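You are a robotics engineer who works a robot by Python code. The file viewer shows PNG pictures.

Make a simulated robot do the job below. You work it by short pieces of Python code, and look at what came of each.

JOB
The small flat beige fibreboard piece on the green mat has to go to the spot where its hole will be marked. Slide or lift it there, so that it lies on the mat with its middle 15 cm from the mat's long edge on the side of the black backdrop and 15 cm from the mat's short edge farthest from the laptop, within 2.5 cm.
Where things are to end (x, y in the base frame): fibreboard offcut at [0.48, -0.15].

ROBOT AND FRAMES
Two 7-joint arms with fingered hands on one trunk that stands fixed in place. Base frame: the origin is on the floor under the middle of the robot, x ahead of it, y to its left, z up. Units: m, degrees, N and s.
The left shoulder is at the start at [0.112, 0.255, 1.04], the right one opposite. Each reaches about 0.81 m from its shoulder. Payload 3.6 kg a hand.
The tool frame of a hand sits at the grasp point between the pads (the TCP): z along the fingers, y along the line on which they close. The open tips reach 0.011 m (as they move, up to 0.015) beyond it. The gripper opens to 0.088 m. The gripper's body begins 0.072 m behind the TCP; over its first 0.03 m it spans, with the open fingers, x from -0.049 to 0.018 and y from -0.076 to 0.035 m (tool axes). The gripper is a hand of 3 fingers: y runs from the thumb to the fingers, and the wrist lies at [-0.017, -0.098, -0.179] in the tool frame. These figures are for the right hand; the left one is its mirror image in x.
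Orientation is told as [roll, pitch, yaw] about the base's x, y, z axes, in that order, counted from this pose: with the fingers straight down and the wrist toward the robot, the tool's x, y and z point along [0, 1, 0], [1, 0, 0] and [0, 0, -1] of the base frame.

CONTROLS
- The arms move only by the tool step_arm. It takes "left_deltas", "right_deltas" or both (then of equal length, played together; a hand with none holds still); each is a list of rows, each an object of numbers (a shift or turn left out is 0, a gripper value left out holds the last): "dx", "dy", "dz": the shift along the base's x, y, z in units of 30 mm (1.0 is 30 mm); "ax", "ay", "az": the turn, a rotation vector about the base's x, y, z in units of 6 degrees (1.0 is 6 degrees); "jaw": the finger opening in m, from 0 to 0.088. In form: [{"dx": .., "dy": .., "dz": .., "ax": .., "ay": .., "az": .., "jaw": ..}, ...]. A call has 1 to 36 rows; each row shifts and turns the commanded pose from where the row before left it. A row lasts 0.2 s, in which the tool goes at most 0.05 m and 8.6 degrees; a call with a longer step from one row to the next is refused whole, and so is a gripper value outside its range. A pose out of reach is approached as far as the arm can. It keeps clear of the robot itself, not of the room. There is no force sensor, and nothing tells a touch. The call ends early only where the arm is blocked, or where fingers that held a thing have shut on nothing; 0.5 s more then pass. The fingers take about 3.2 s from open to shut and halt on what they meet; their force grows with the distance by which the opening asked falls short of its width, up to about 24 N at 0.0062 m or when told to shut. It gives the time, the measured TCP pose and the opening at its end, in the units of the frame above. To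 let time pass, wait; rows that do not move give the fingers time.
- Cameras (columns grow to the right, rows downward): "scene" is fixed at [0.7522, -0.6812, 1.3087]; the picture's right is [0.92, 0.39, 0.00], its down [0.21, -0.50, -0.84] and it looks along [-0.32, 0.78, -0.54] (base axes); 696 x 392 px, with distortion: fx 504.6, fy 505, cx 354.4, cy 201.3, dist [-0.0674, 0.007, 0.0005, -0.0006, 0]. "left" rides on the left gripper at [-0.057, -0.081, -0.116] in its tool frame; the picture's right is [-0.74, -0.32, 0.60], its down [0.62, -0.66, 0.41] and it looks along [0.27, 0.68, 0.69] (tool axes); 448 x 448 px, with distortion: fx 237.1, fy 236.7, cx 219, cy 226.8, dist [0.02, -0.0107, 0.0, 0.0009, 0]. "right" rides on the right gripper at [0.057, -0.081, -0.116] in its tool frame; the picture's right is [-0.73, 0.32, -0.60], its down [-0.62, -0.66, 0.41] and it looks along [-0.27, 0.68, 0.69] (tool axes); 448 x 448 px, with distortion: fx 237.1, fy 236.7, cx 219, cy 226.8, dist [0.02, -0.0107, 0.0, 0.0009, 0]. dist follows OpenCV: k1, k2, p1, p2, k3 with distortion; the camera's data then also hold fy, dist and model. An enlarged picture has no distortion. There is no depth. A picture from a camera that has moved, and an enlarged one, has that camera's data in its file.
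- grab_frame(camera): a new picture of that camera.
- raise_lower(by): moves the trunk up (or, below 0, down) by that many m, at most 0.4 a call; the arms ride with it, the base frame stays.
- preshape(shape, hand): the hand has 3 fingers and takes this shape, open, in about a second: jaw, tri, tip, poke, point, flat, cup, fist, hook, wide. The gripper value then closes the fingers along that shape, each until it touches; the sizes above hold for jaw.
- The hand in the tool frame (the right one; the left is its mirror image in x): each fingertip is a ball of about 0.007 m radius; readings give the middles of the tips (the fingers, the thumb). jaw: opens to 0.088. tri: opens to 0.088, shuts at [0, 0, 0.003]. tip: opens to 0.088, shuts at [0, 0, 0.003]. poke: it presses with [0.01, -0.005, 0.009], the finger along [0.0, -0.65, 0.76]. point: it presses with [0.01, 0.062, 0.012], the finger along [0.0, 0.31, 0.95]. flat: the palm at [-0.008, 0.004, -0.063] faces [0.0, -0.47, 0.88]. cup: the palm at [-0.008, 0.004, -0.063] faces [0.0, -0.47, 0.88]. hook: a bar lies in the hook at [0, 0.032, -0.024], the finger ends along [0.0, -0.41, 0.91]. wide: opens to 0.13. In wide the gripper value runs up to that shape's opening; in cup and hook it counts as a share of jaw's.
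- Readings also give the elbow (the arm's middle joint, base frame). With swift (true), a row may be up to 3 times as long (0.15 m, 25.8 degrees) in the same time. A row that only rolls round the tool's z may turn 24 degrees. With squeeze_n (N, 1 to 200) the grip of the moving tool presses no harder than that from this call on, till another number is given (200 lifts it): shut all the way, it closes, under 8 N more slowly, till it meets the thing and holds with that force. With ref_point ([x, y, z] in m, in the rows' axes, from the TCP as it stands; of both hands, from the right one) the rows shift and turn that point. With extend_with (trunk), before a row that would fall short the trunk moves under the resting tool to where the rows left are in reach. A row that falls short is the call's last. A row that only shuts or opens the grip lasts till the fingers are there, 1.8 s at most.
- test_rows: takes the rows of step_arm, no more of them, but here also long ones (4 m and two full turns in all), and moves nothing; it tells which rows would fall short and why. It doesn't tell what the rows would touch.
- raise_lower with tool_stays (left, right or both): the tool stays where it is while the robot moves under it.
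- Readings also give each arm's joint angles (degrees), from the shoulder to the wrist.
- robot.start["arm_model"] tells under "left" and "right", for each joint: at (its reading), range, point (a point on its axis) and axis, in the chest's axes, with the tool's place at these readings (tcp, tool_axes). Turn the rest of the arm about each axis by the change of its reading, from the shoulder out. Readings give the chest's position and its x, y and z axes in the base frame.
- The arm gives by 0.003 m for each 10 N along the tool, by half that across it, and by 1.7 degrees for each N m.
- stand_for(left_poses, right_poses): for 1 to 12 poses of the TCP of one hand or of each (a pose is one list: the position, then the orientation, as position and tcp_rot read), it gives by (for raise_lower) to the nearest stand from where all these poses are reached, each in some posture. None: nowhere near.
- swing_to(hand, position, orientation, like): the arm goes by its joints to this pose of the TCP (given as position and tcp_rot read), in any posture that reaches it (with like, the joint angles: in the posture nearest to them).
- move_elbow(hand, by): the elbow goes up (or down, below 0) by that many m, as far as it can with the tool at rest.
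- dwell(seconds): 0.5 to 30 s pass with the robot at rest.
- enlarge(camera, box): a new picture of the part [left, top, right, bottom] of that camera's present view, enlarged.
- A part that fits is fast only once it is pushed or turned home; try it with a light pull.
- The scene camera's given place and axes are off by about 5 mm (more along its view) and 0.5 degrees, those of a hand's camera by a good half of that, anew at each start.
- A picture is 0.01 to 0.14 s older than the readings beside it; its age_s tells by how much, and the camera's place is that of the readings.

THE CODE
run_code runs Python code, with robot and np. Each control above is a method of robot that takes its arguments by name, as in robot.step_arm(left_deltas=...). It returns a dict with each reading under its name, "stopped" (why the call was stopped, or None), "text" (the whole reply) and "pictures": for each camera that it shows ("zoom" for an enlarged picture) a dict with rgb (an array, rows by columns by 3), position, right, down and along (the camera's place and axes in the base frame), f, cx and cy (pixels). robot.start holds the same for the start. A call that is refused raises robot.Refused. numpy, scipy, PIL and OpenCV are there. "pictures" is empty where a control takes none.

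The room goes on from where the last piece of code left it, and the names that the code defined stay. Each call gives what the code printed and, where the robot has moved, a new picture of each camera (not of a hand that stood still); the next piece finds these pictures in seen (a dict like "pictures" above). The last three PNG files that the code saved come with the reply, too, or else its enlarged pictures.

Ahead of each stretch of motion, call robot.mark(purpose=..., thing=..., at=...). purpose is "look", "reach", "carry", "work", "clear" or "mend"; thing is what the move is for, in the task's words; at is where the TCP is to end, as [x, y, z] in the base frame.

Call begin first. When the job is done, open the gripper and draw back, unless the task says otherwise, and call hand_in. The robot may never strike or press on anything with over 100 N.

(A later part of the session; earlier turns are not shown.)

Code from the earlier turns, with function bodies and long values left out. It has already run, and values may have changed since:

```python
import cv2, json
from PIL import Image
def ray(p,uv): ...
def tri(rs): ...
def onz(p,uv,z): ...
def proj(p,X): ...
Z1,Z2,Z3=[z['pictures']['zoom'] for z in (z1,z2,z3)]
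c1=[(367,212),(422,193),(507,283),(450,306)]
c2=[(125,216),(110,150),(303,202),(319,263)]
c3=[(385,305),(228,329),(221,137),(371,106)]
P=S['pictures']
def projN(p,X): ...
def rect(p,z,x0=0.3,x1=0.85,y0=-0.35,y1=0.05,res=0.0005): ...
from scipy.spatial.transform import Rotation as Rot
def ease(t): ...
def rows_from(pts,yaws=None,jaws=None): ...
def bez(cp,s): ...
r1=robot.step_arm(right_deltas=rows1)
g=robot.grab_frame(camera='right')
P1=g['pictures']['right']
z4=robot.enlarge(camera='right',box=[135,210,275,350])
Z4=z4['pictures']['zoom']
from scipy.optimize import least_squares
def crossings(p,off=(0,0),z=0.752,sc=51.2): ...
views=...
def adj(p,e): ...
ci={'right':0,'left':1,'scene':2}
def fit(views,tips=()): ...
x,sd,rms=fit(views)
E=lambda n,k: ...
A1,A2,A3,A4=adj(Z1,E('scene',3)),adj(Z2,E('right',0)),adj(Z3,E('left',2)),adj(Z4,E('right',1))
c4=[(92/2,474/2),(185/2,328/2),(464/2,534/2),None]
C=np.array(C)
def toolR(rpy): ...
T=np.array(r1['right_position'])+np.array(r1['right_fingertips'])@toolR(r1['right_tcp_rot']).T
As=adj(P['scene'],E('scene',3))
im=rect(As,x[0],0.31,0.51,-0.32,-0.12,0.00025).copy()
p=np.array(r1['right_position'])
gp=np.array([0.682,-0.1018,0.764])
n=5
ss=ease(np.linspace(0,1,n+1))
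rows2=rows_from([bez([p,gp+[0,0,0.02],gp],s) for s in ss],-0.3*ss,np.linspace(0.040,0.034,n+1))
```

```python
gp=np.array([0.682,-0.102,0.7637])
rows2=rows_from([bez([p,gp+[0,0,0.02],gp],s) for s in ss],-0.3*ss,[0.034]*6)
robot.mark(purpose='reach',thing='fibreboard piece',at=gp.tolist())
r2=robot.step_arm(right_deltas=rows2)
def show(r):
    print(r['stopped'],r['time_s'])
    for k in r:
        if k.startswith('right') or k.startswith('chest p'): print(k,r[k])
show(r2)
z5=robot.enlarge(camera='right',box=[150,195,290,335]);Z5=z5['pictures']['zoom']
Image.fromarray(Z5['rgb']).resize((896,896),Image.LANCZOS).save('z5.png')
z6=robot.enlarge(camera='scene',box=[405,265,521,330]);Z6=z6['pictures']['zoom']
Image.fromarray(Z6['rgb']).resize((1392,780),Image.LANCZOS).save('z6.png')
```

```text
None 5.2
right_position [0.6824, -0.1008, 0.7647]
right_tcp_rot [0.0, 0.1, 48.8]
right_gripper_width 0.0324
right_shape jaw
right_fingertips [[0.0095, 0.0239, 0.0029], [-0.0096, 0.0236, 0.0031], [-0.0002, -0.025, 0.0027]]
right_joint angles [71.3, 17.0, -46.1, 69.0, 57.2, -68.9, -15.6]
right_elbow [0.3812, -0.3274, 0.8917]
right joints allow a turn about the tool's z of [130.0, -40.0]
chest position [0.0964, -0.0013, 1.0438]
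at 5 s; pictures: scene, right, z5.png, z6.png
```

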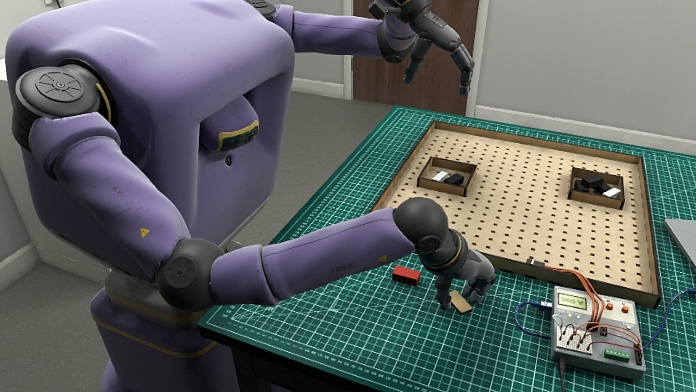

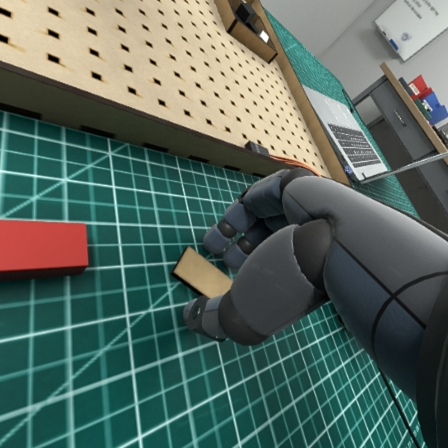

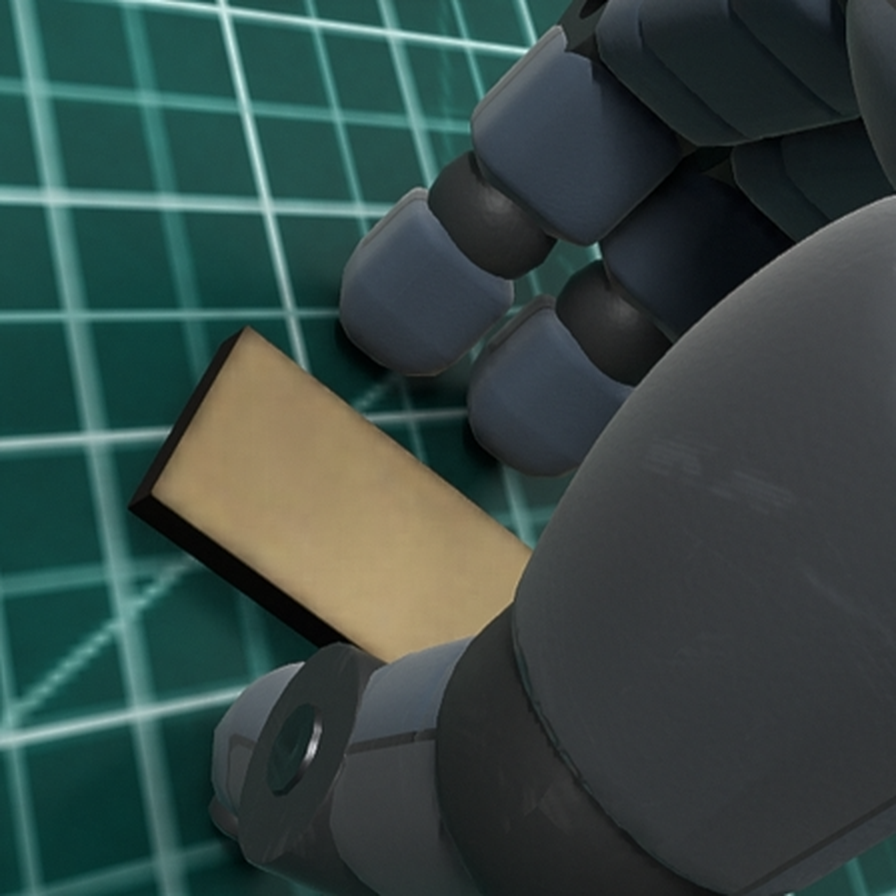

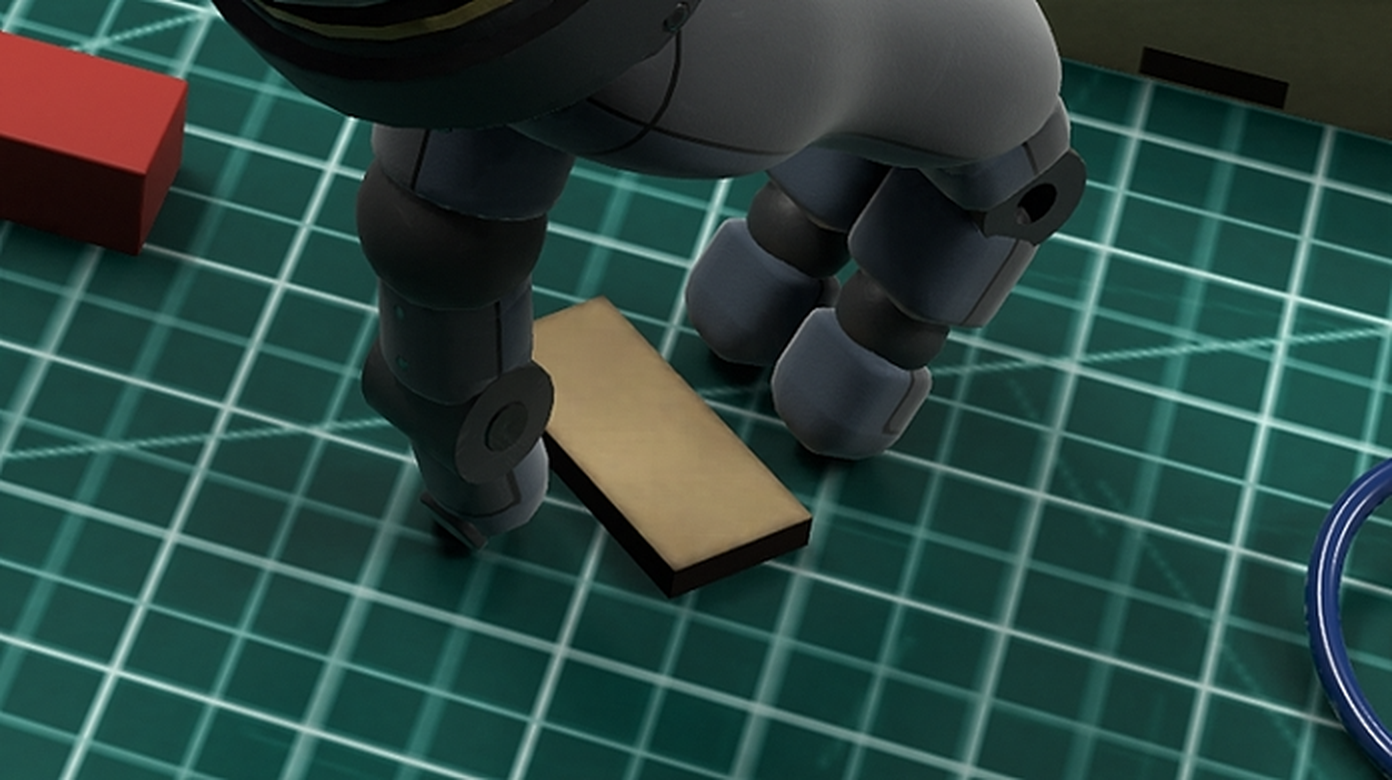

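```python
P2=seen['right']
views2=views+[('right',P2,crossings(adj(P2,x[6:12]),(-3,-4),z=x[0],sc=50.85))];print(len(views2[-1][2]))
x,sd,rms=fit(views2);print(x[:6],sd[:6],rms);print(x[6:].reshape(-1,6))
A5=adj(Z5,E('right',4));A6=adj(Z6,E('scene',3))
for nm,a,b in [('B',(248,326),(604,296)),('tip1',(413,300),(746,304)),('tip2',(540,404),(833,397)),('ball1',(490,212),(800,228)),('ball2',(615,322),(890,315)),('nail',(236,840),(482,548)),('nail2',(210,808),(421,499))]:
    X,e=tri([ray(A5,np.array(a)/2),ray(A6,np.array(b)/2)]);print(nm,X,X[2]-x[0],e)
T=np.array(r2['right_position'])+np.array(r2['right_fingertips'])@toolR(r2['right_tcp_rot']).T;print(T,T[:,2]-x[0])
for q,nm in ((A5,'z5o'),(A6,'z6o')):
    im=cv2.resize(q['rgb'],None,fx=2,fy=2,interpolation=cv2.INTER_CUBIC);im=(255*(im/255.)**0.6).astype(np.uint8)
    for t in T:
        uv=projN(q,t)*2;cv2.circle(im,tuple(int(a) for a in uv),int(2*q['f']*0.007/((t-q['position'])@q['along'])),(255,255,0),1)
        uv=projN(q,np.r_[t[:2],x[0]])*2;cv2.circle(im,tuple(int(a) for a in uv),3,(255,0,0),-1)
    Image.fromarray(im).save(nm+'.png')
```

```text
41
[ 0.75433  0.68137 -0.11327  0.02546  0.02547 -0.00365] [0.00231 0.00162 0.0014  0.0001  0.0001  0.00291] 0.3812950299779064
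[[ 0.00026 -0.00165 -0.00041  0.00286 -0.00274  0.00066]
 [ 0.00001  0.00003  0.00179  0.0023  -0.00031 -0.00015]
 [-0.00212  0.00033 -0.00485 -0.00909  0.00054 -0.00079]
 [ 0.00007 -0.00003 -0.00003 -0.00038 -0.00026  0.00018]
 [-0.00052  0.00004  0.00001  0.00041 -0.00031  0.00068]
 [ 0.       0.       0.00005  0.00016 -0.00002 -0.00001]
 [-0.00002  0.      -0.00001 -0.00022  0.00001 -0.00002]
 [ 0.00044 -0.00006  0.       0.00017  0.00039 -0.00083]]
B [ 0.67306 -0.07831  0.75859] 0.004257664662607796 [0.0, 0.0]
tip1 [ 0.69158 -0.07758  0.76333] 0.008994081199063086 [0.0001, 0.0001]
tip2 [ 0.70584 -0.09044  0.76338] 0.009043550253282961 [0.0003, 0.0003]
ball1 [ 0.69629 -0.07162  0.77362] 0.01928894847781859 [0.0003, 0.0003]
ball2 [ 0.71044 -0.08444  0.77397] 0.019634368689239956 [0.0, 0.0]
nail [ 0.66682 -0.12502  0.75133] -0.0030070645588694545 [0.0021, 0.0021]
nail2 [ 0.65961 -0.12291  0.7567 ] 0.002367621000987752 [0.0001, 0.0001]
[[ 0.69099 -0.07656  0.76176]
 [ 0.70516 -0.08937  0.76156]
 [ 0.66608 -0.11975  0.76204]] [0.00743 0.00723 0.00771]
at 5 s; pictures: z5o.png, z6o.png
```

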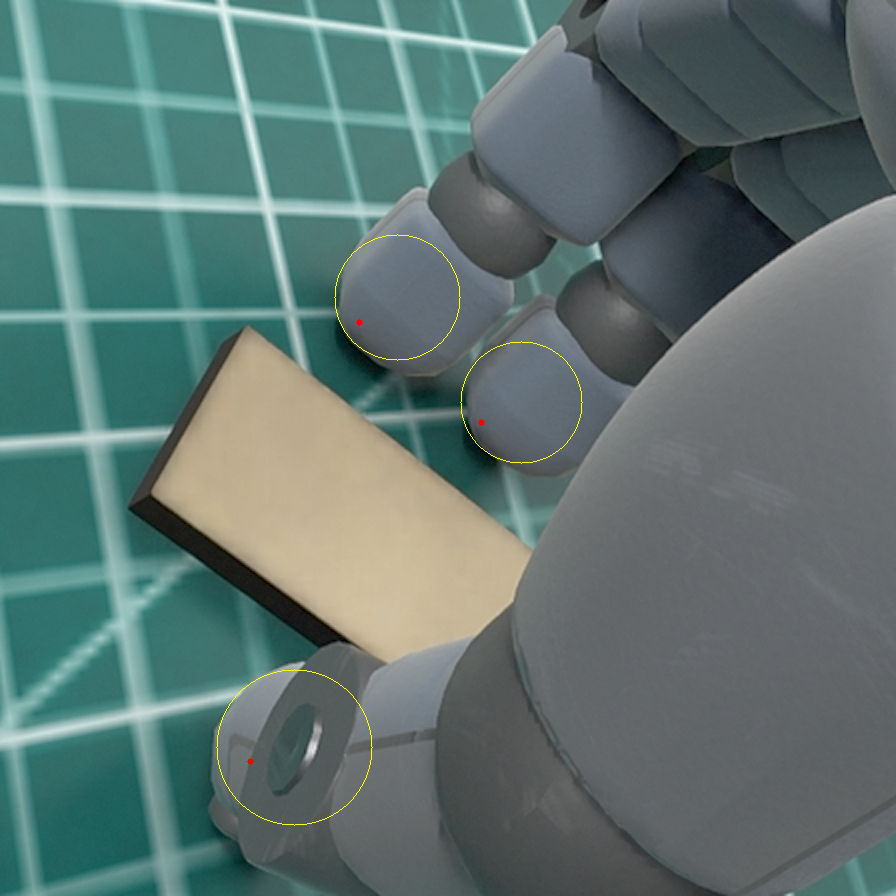

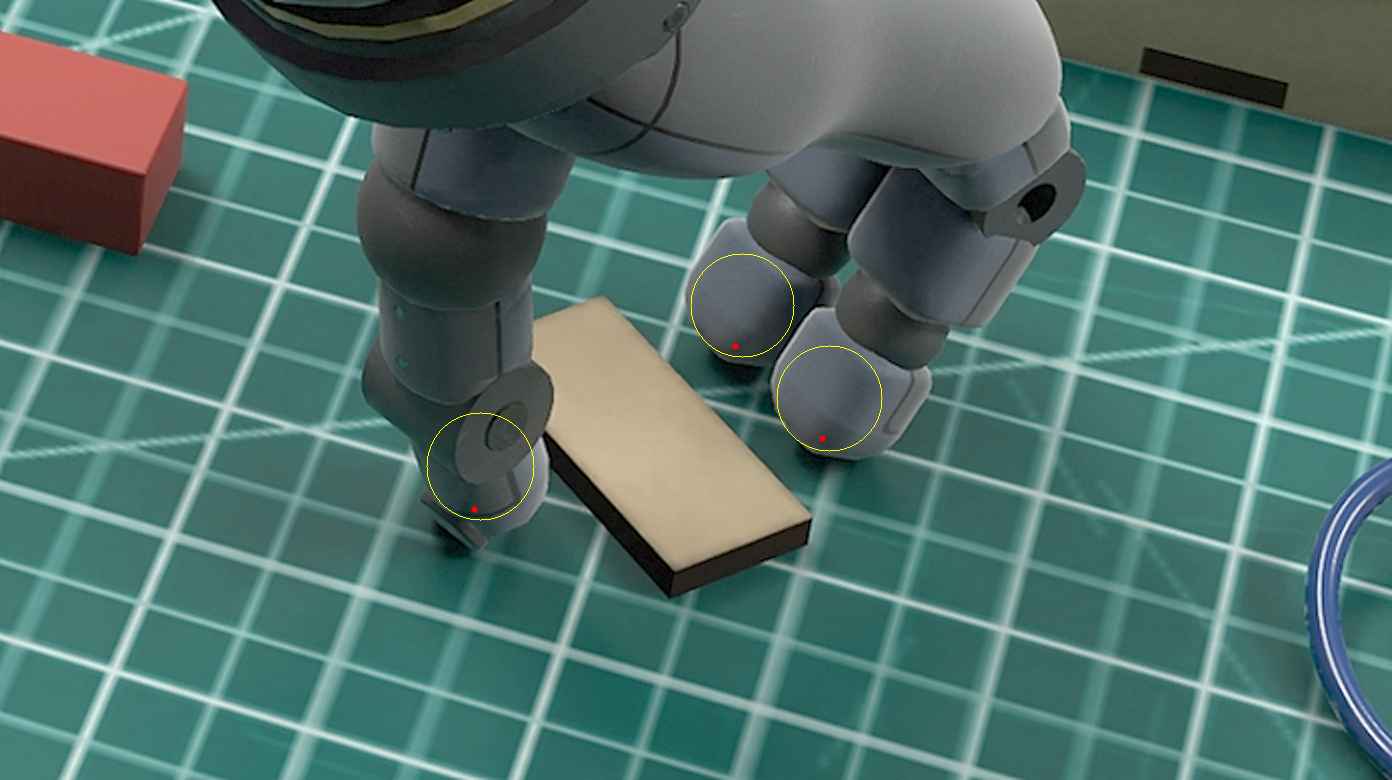

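```python
r3=robot.step_arm(right_deltas=[{'jaw':0.0}],squeeze_n=10)
show(r3)
def zooms(box=[405,265,521,330]):
    a=robot.enlarge(camera='right',box=[150,195,290,335])['pictures']['zoom']
    Image.fromarray(a['rgb']).resize((896,896),Image.LANCZOS).save('za.png')
    b=robot.enlarge(camera='scene',box=box)['pictures']['zoom']
    Image.fromarray(b['rgb']).resize((1392,780),Image.LANCZOS).save('zb.png')
    return a,b
Z7,Z8=zooms()
```

```text
None 6.9
right_position [0.6841, -0.1005, 0.7661]
right_tcp_rot [0.1, -0.1, 48.8]
right_gripper_width 0.0137
right_shape jaw
right_fingertips [[0.01, 0.0111, 0.0033], [-0.0097, 0.0108, 0.0029], [-0.0003, -0.0163, 0.0017]]
right_joint angles [71.3, 17.0, -46.0, 69.1, 57.2, -68.8, -15.6]
right_elbow [0.3812, -0.3274, 0.8917]
right joints allow a turn about the tool's z of [130.0, -40.0]
chest position [0.0965, -0.0012, 1.0438]
at 7 s; pictures: scene, right, za.png, zb.png
```

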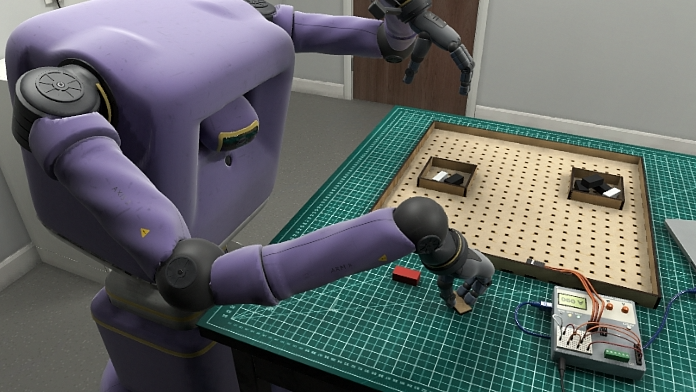

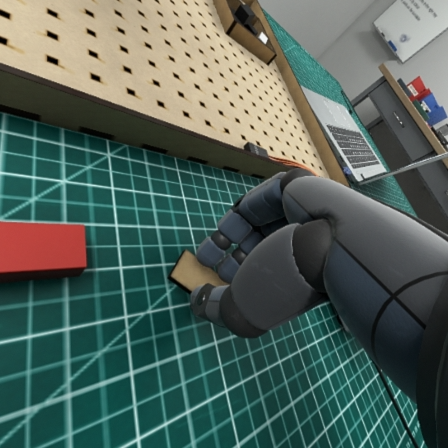

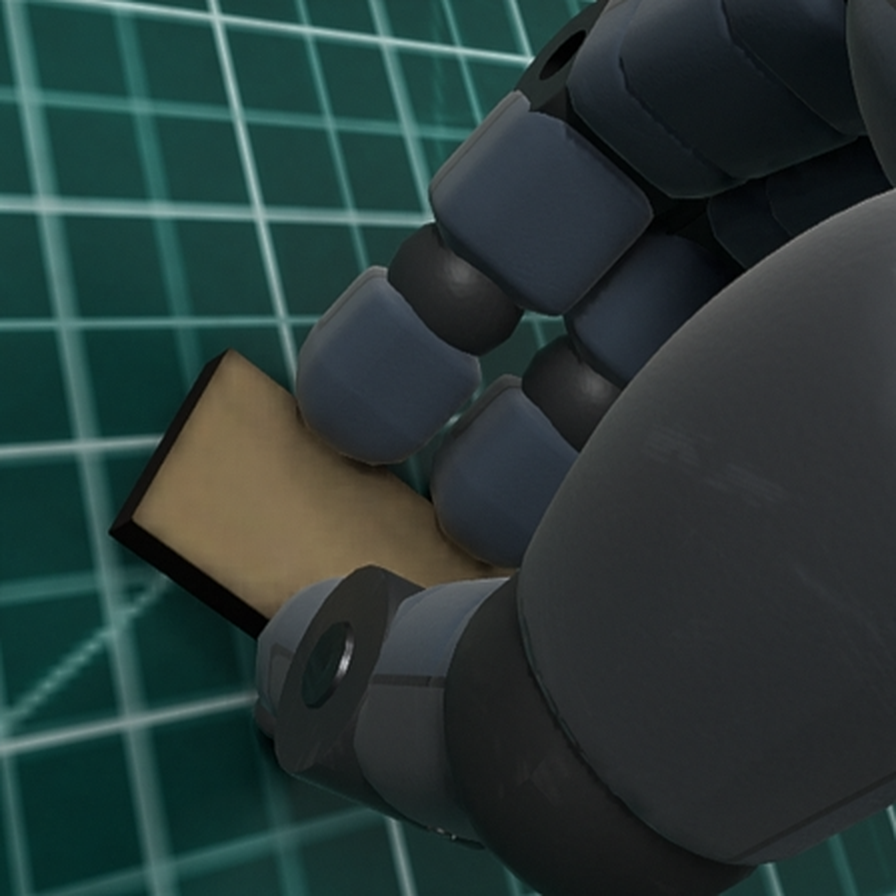

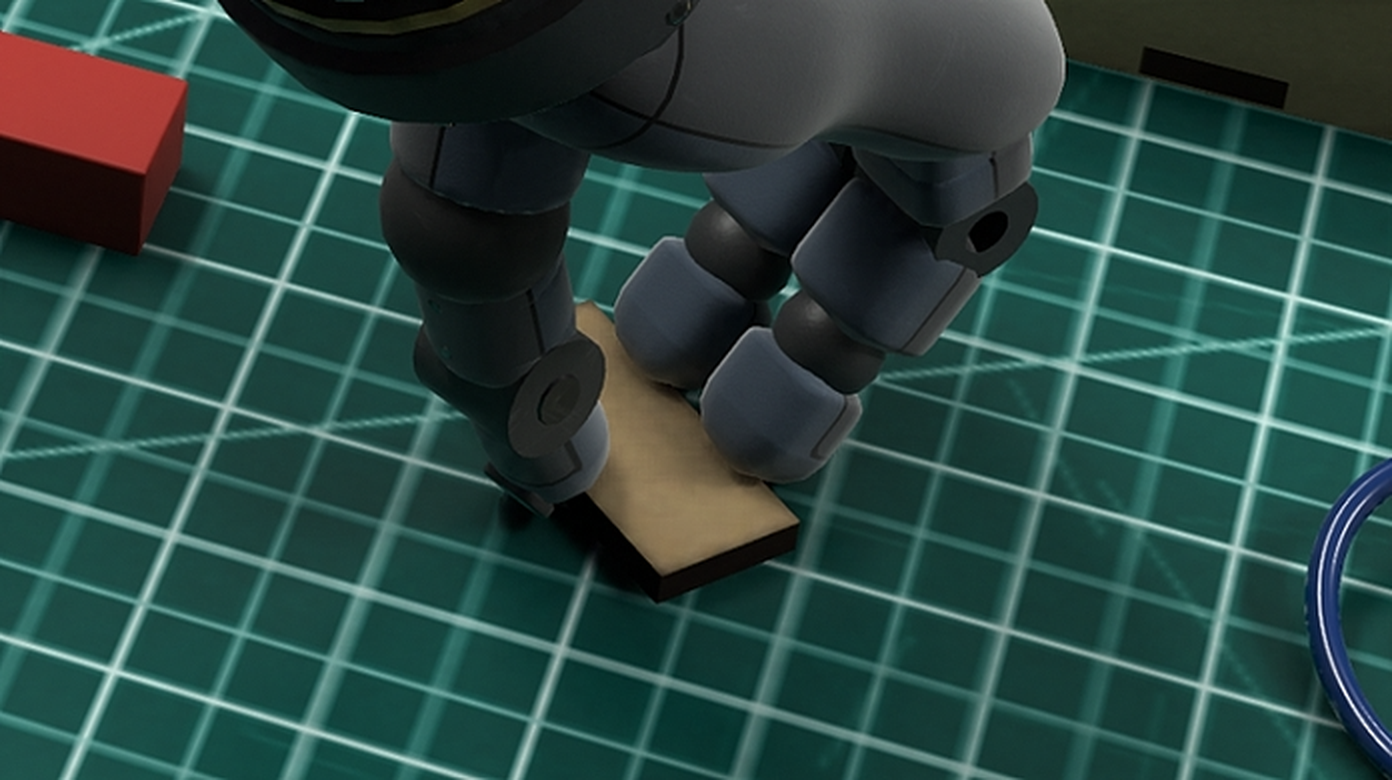

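```python
p=np.array(r3['right_position']);zc=p[2]-0.0006
end=np.array([0.4837,-0.1464,zc])
n=18;ss=ease(np.linspace(0,1,n+1))
pts=[bez([p,[0.632,-0.166,zc],[0.57,-0.166,zc],end],s) for s in ss]
rows3=rows_from(pts);print(np.array(pts))
print(robot.test_rows(right_deltas=rows3)['text'])
```

```text
[[ 0.6841  -0.1005   0.7661 ]
 [ 0.68291 -0.10198  0.76609]
 [ 0.67936 -0.10625  0.76605]
 [ 0.67349 -0.1128   0.76599]
 [ 0.66539 -0.12087  0.76591]
 [ 0.65515 -0.12959  0.76583]
 [ 0.64294 -0.13806  0.76575]
 [ 0.62895 -0.14551  0.76568]
 [ 0.61343 -0.15138  0.76562]
 [ 0.59672 -0.15536  0.76557]
 [ 0.57924 -0.15742  0.76554]
 [ 0.5615  -0.15775  0.76552]
 [ 0.54409 -0.15671  0.76551]
 [ 0.5277  -0.15476  0.7655 ]
 [ 0.51301 -0.1524   0.7655 ]
 [ 0.50072 -0.15006  0.7655 ]
 [ 0.49144 -0.14812  0.7655 ]
 [ 0.48566 -0.14684  0.7655 ]
 [ 0.4837  -0.1464   0.7655 ]]
every row is in reach
right fingertips at the last pose, as now bent (base frame): [[0.482, -0.134, 0.759], [0.497, -0.147, 0.759], [0.472, -0.16, 0.76]]
at 7 s; pictures: scene
```

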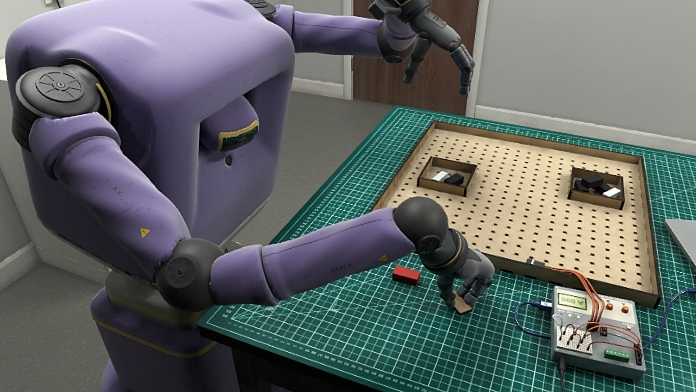

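```python
zc=p[2]+0.0003;end=np.array([0.4837,-0.1464,zc])
pts=[bez([p,[0.632,-0.166,zc],[0.57,-0.166,zc],end],s) for s in ss]
robot.mark(purpose='carry',thing='fibreboard piece',at=[0.483,-0.148,0.765])
r4=robot.step_arm(right_deltas=rows_from(pts))
show(r4)
u,v=proj(As,[0.48,-0.15,0.757]);print(u,v)
Z9,Z10=zooms([int(u-58),int(v-36),int(u+58),int(v+29)])
```

```text
None 11.0
right_position [0.4836, -0.148, 0.7667]
right_tcp_rot [-0.2, -0.2, 48.7]
right_gripper_width 0.0113
right_shape jaw
right_fingertips [[0.0096, 0.0094, 0.0016], [-0.01, 0.0089, 0.0021], [0.0004, -0.0124, 0.0014]]
right_joint angles [48.0, 43.1, -42.1, 125.2, 52.6, -75.4, 9.8]
right_elbow [0.2649, -0.4536, 0.8527]
right joints allow a turn about the tool's z of [60.0, -200.0]
chest position [0.0961, -0.0016, 1.044]
326.27911396375873 287.67171312605285
at 11 s; pictures: scene, right, za.png, zb.png
```

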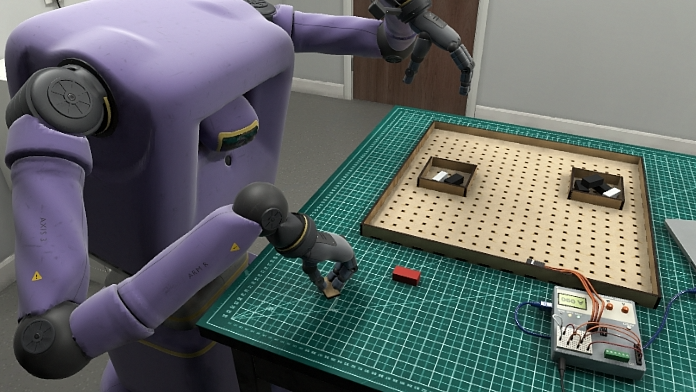

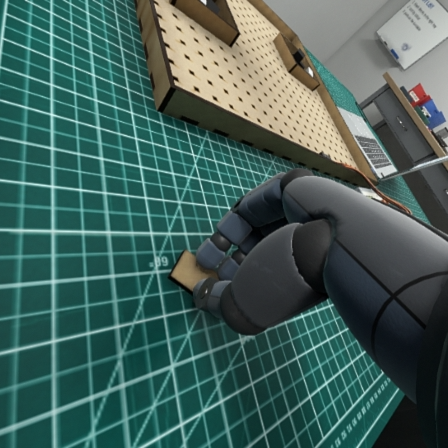

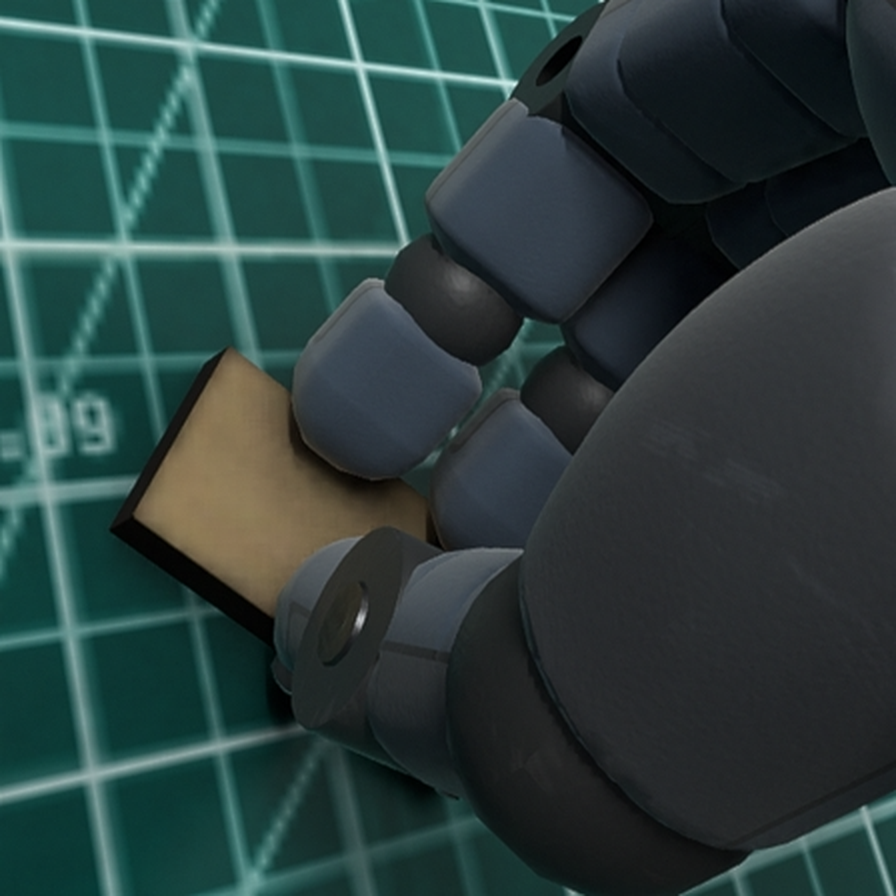

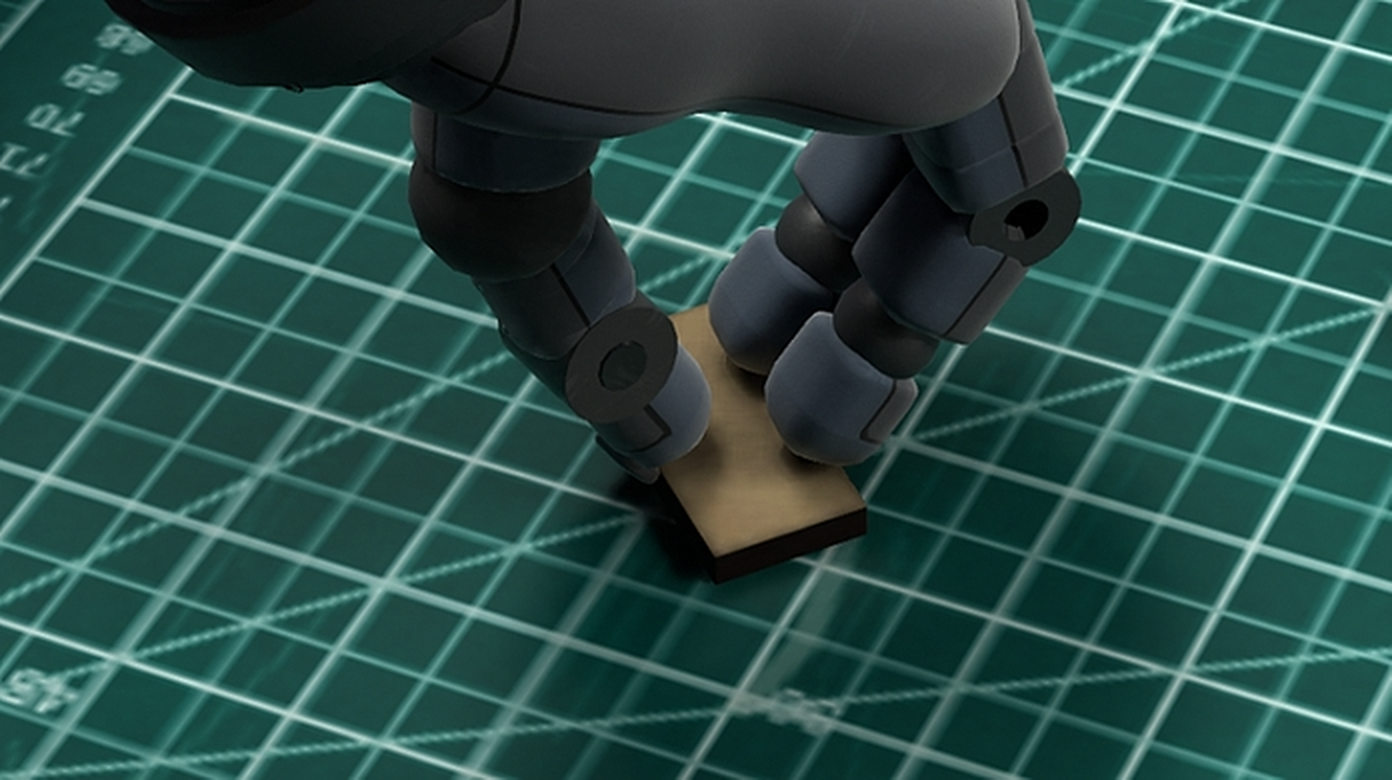

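```python
p=np.array(r4['right_position']);endp=p+[0,-0.06,0.125]
n=8;ss=ease(np.linspace(0,1,n+1));q=p+[0,0,0.003]
rows4=[{'dz':0.001/0.03,'jaw':0.035}]*3+rows_from([bez([q,q+[0,0,0.09],endp],s) for s in ss],None,[0.07]*(n+1))
t=robot.test_rows(right_deltas=rows4)['text'];print(t)
if t.startswith('every row'):
    robot.mark(purpose='clear',thing='fibreboard piece',at=np.round(endp,3).tolist())
    r5=robot.step_arm(right_deltas=rows4);show(r5)
    Z11=robot.enlarge(camera='scene',box=[int(u-58),int(v-36),int(u+58),int(v+29)])['pictures']['zoom']
    Image.fromarray(Z11['rgb']).save('zfin.png')
    A11=adj(Z11,E('scene',3));im=Z11['rgb'].astype(int)
    m=((im[...,0]-im[...,2]>30)&(im[...,0]>100)).astype(np.uint8)
    cn=max(cv2.findContours(m,cv2.RETR_EXTERNAL,cv2.CHAIN_APPROX_NONE)[0],key=cv2.contourArea)[:,0]
    W=np.array([onz(A11,c,x[0]+0.0043)[:2] for c in cn])
    print(cv2.minAreaRect((W*1000).astype(np.float32)))
    F=robot.grab_frame(camera='scene')['pictures']['scene']
    Image.fromarray(np.clip(np.abs(F['rgb'].astype(int)-P['scene']['rgb'])*3,0,255).astype(np.uint8)).save('diff.png')
```

```text
every row is in reach
right fingertips at the last pose, as now bent (base frame): [[0.481, -0.195, 0.886], [0.496, -0.208, 0.886], [0.474, -0.217, 0.887]]
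None 13.7
right_position [0.4816, -0.2076, 0.8887]
right_tcp_rot [0.0, 0.1, 48.7]
right_gripper_width 0.0688
right_shape jaw
right_fingertips [[0.0099, 0.0416, 0.003], [-0.0101, 0.0415, 0.0028], [0.0001, -0.0432, 0.0018]]
right_joint angles [60.3, 50.7, -29.7, 127.6, 74.6, -87.3, 9.3]
right_elbow [0.2801, -0.4872, 0.9158]
right joints allow a turn about the tool's z of [140.0, -190.0]
chest position [0.0965, -0.0002, 1.0437]
((479.88116455078125, -151.2626495361328), (21.69478988647461, 45.53804016113281), 48.616111755371094)
at 14 s; pictures: scene, right, zfin.png, diff.png
```

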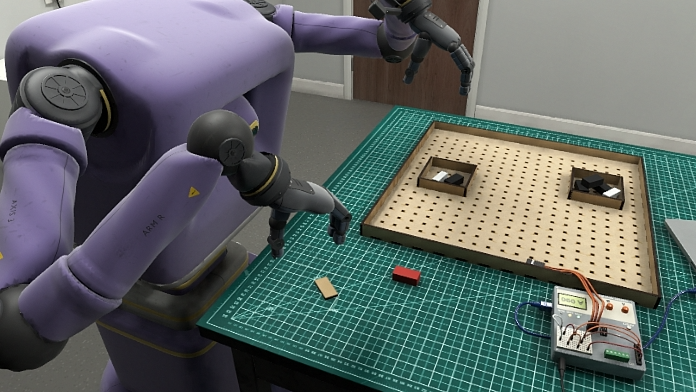

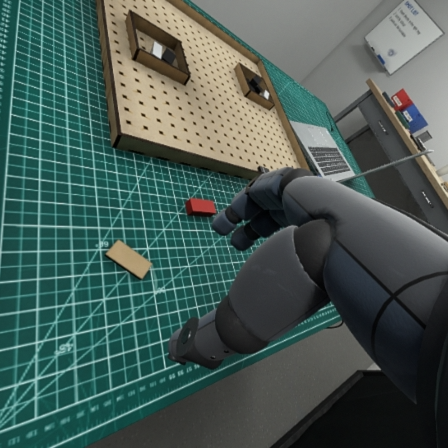

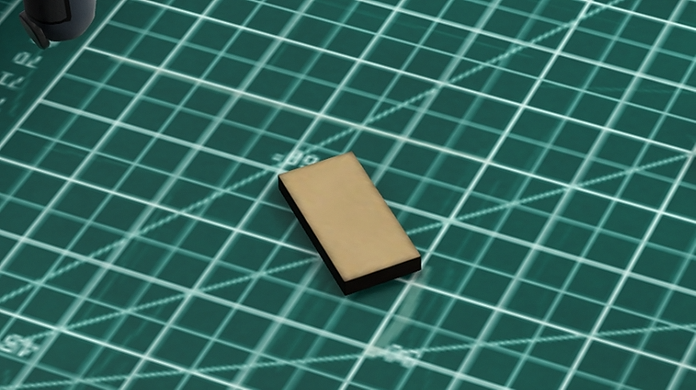

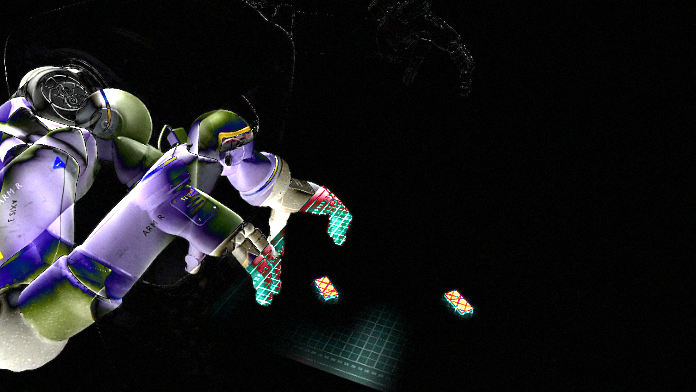

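Request:
hand_in()

```text
Handed in.
```

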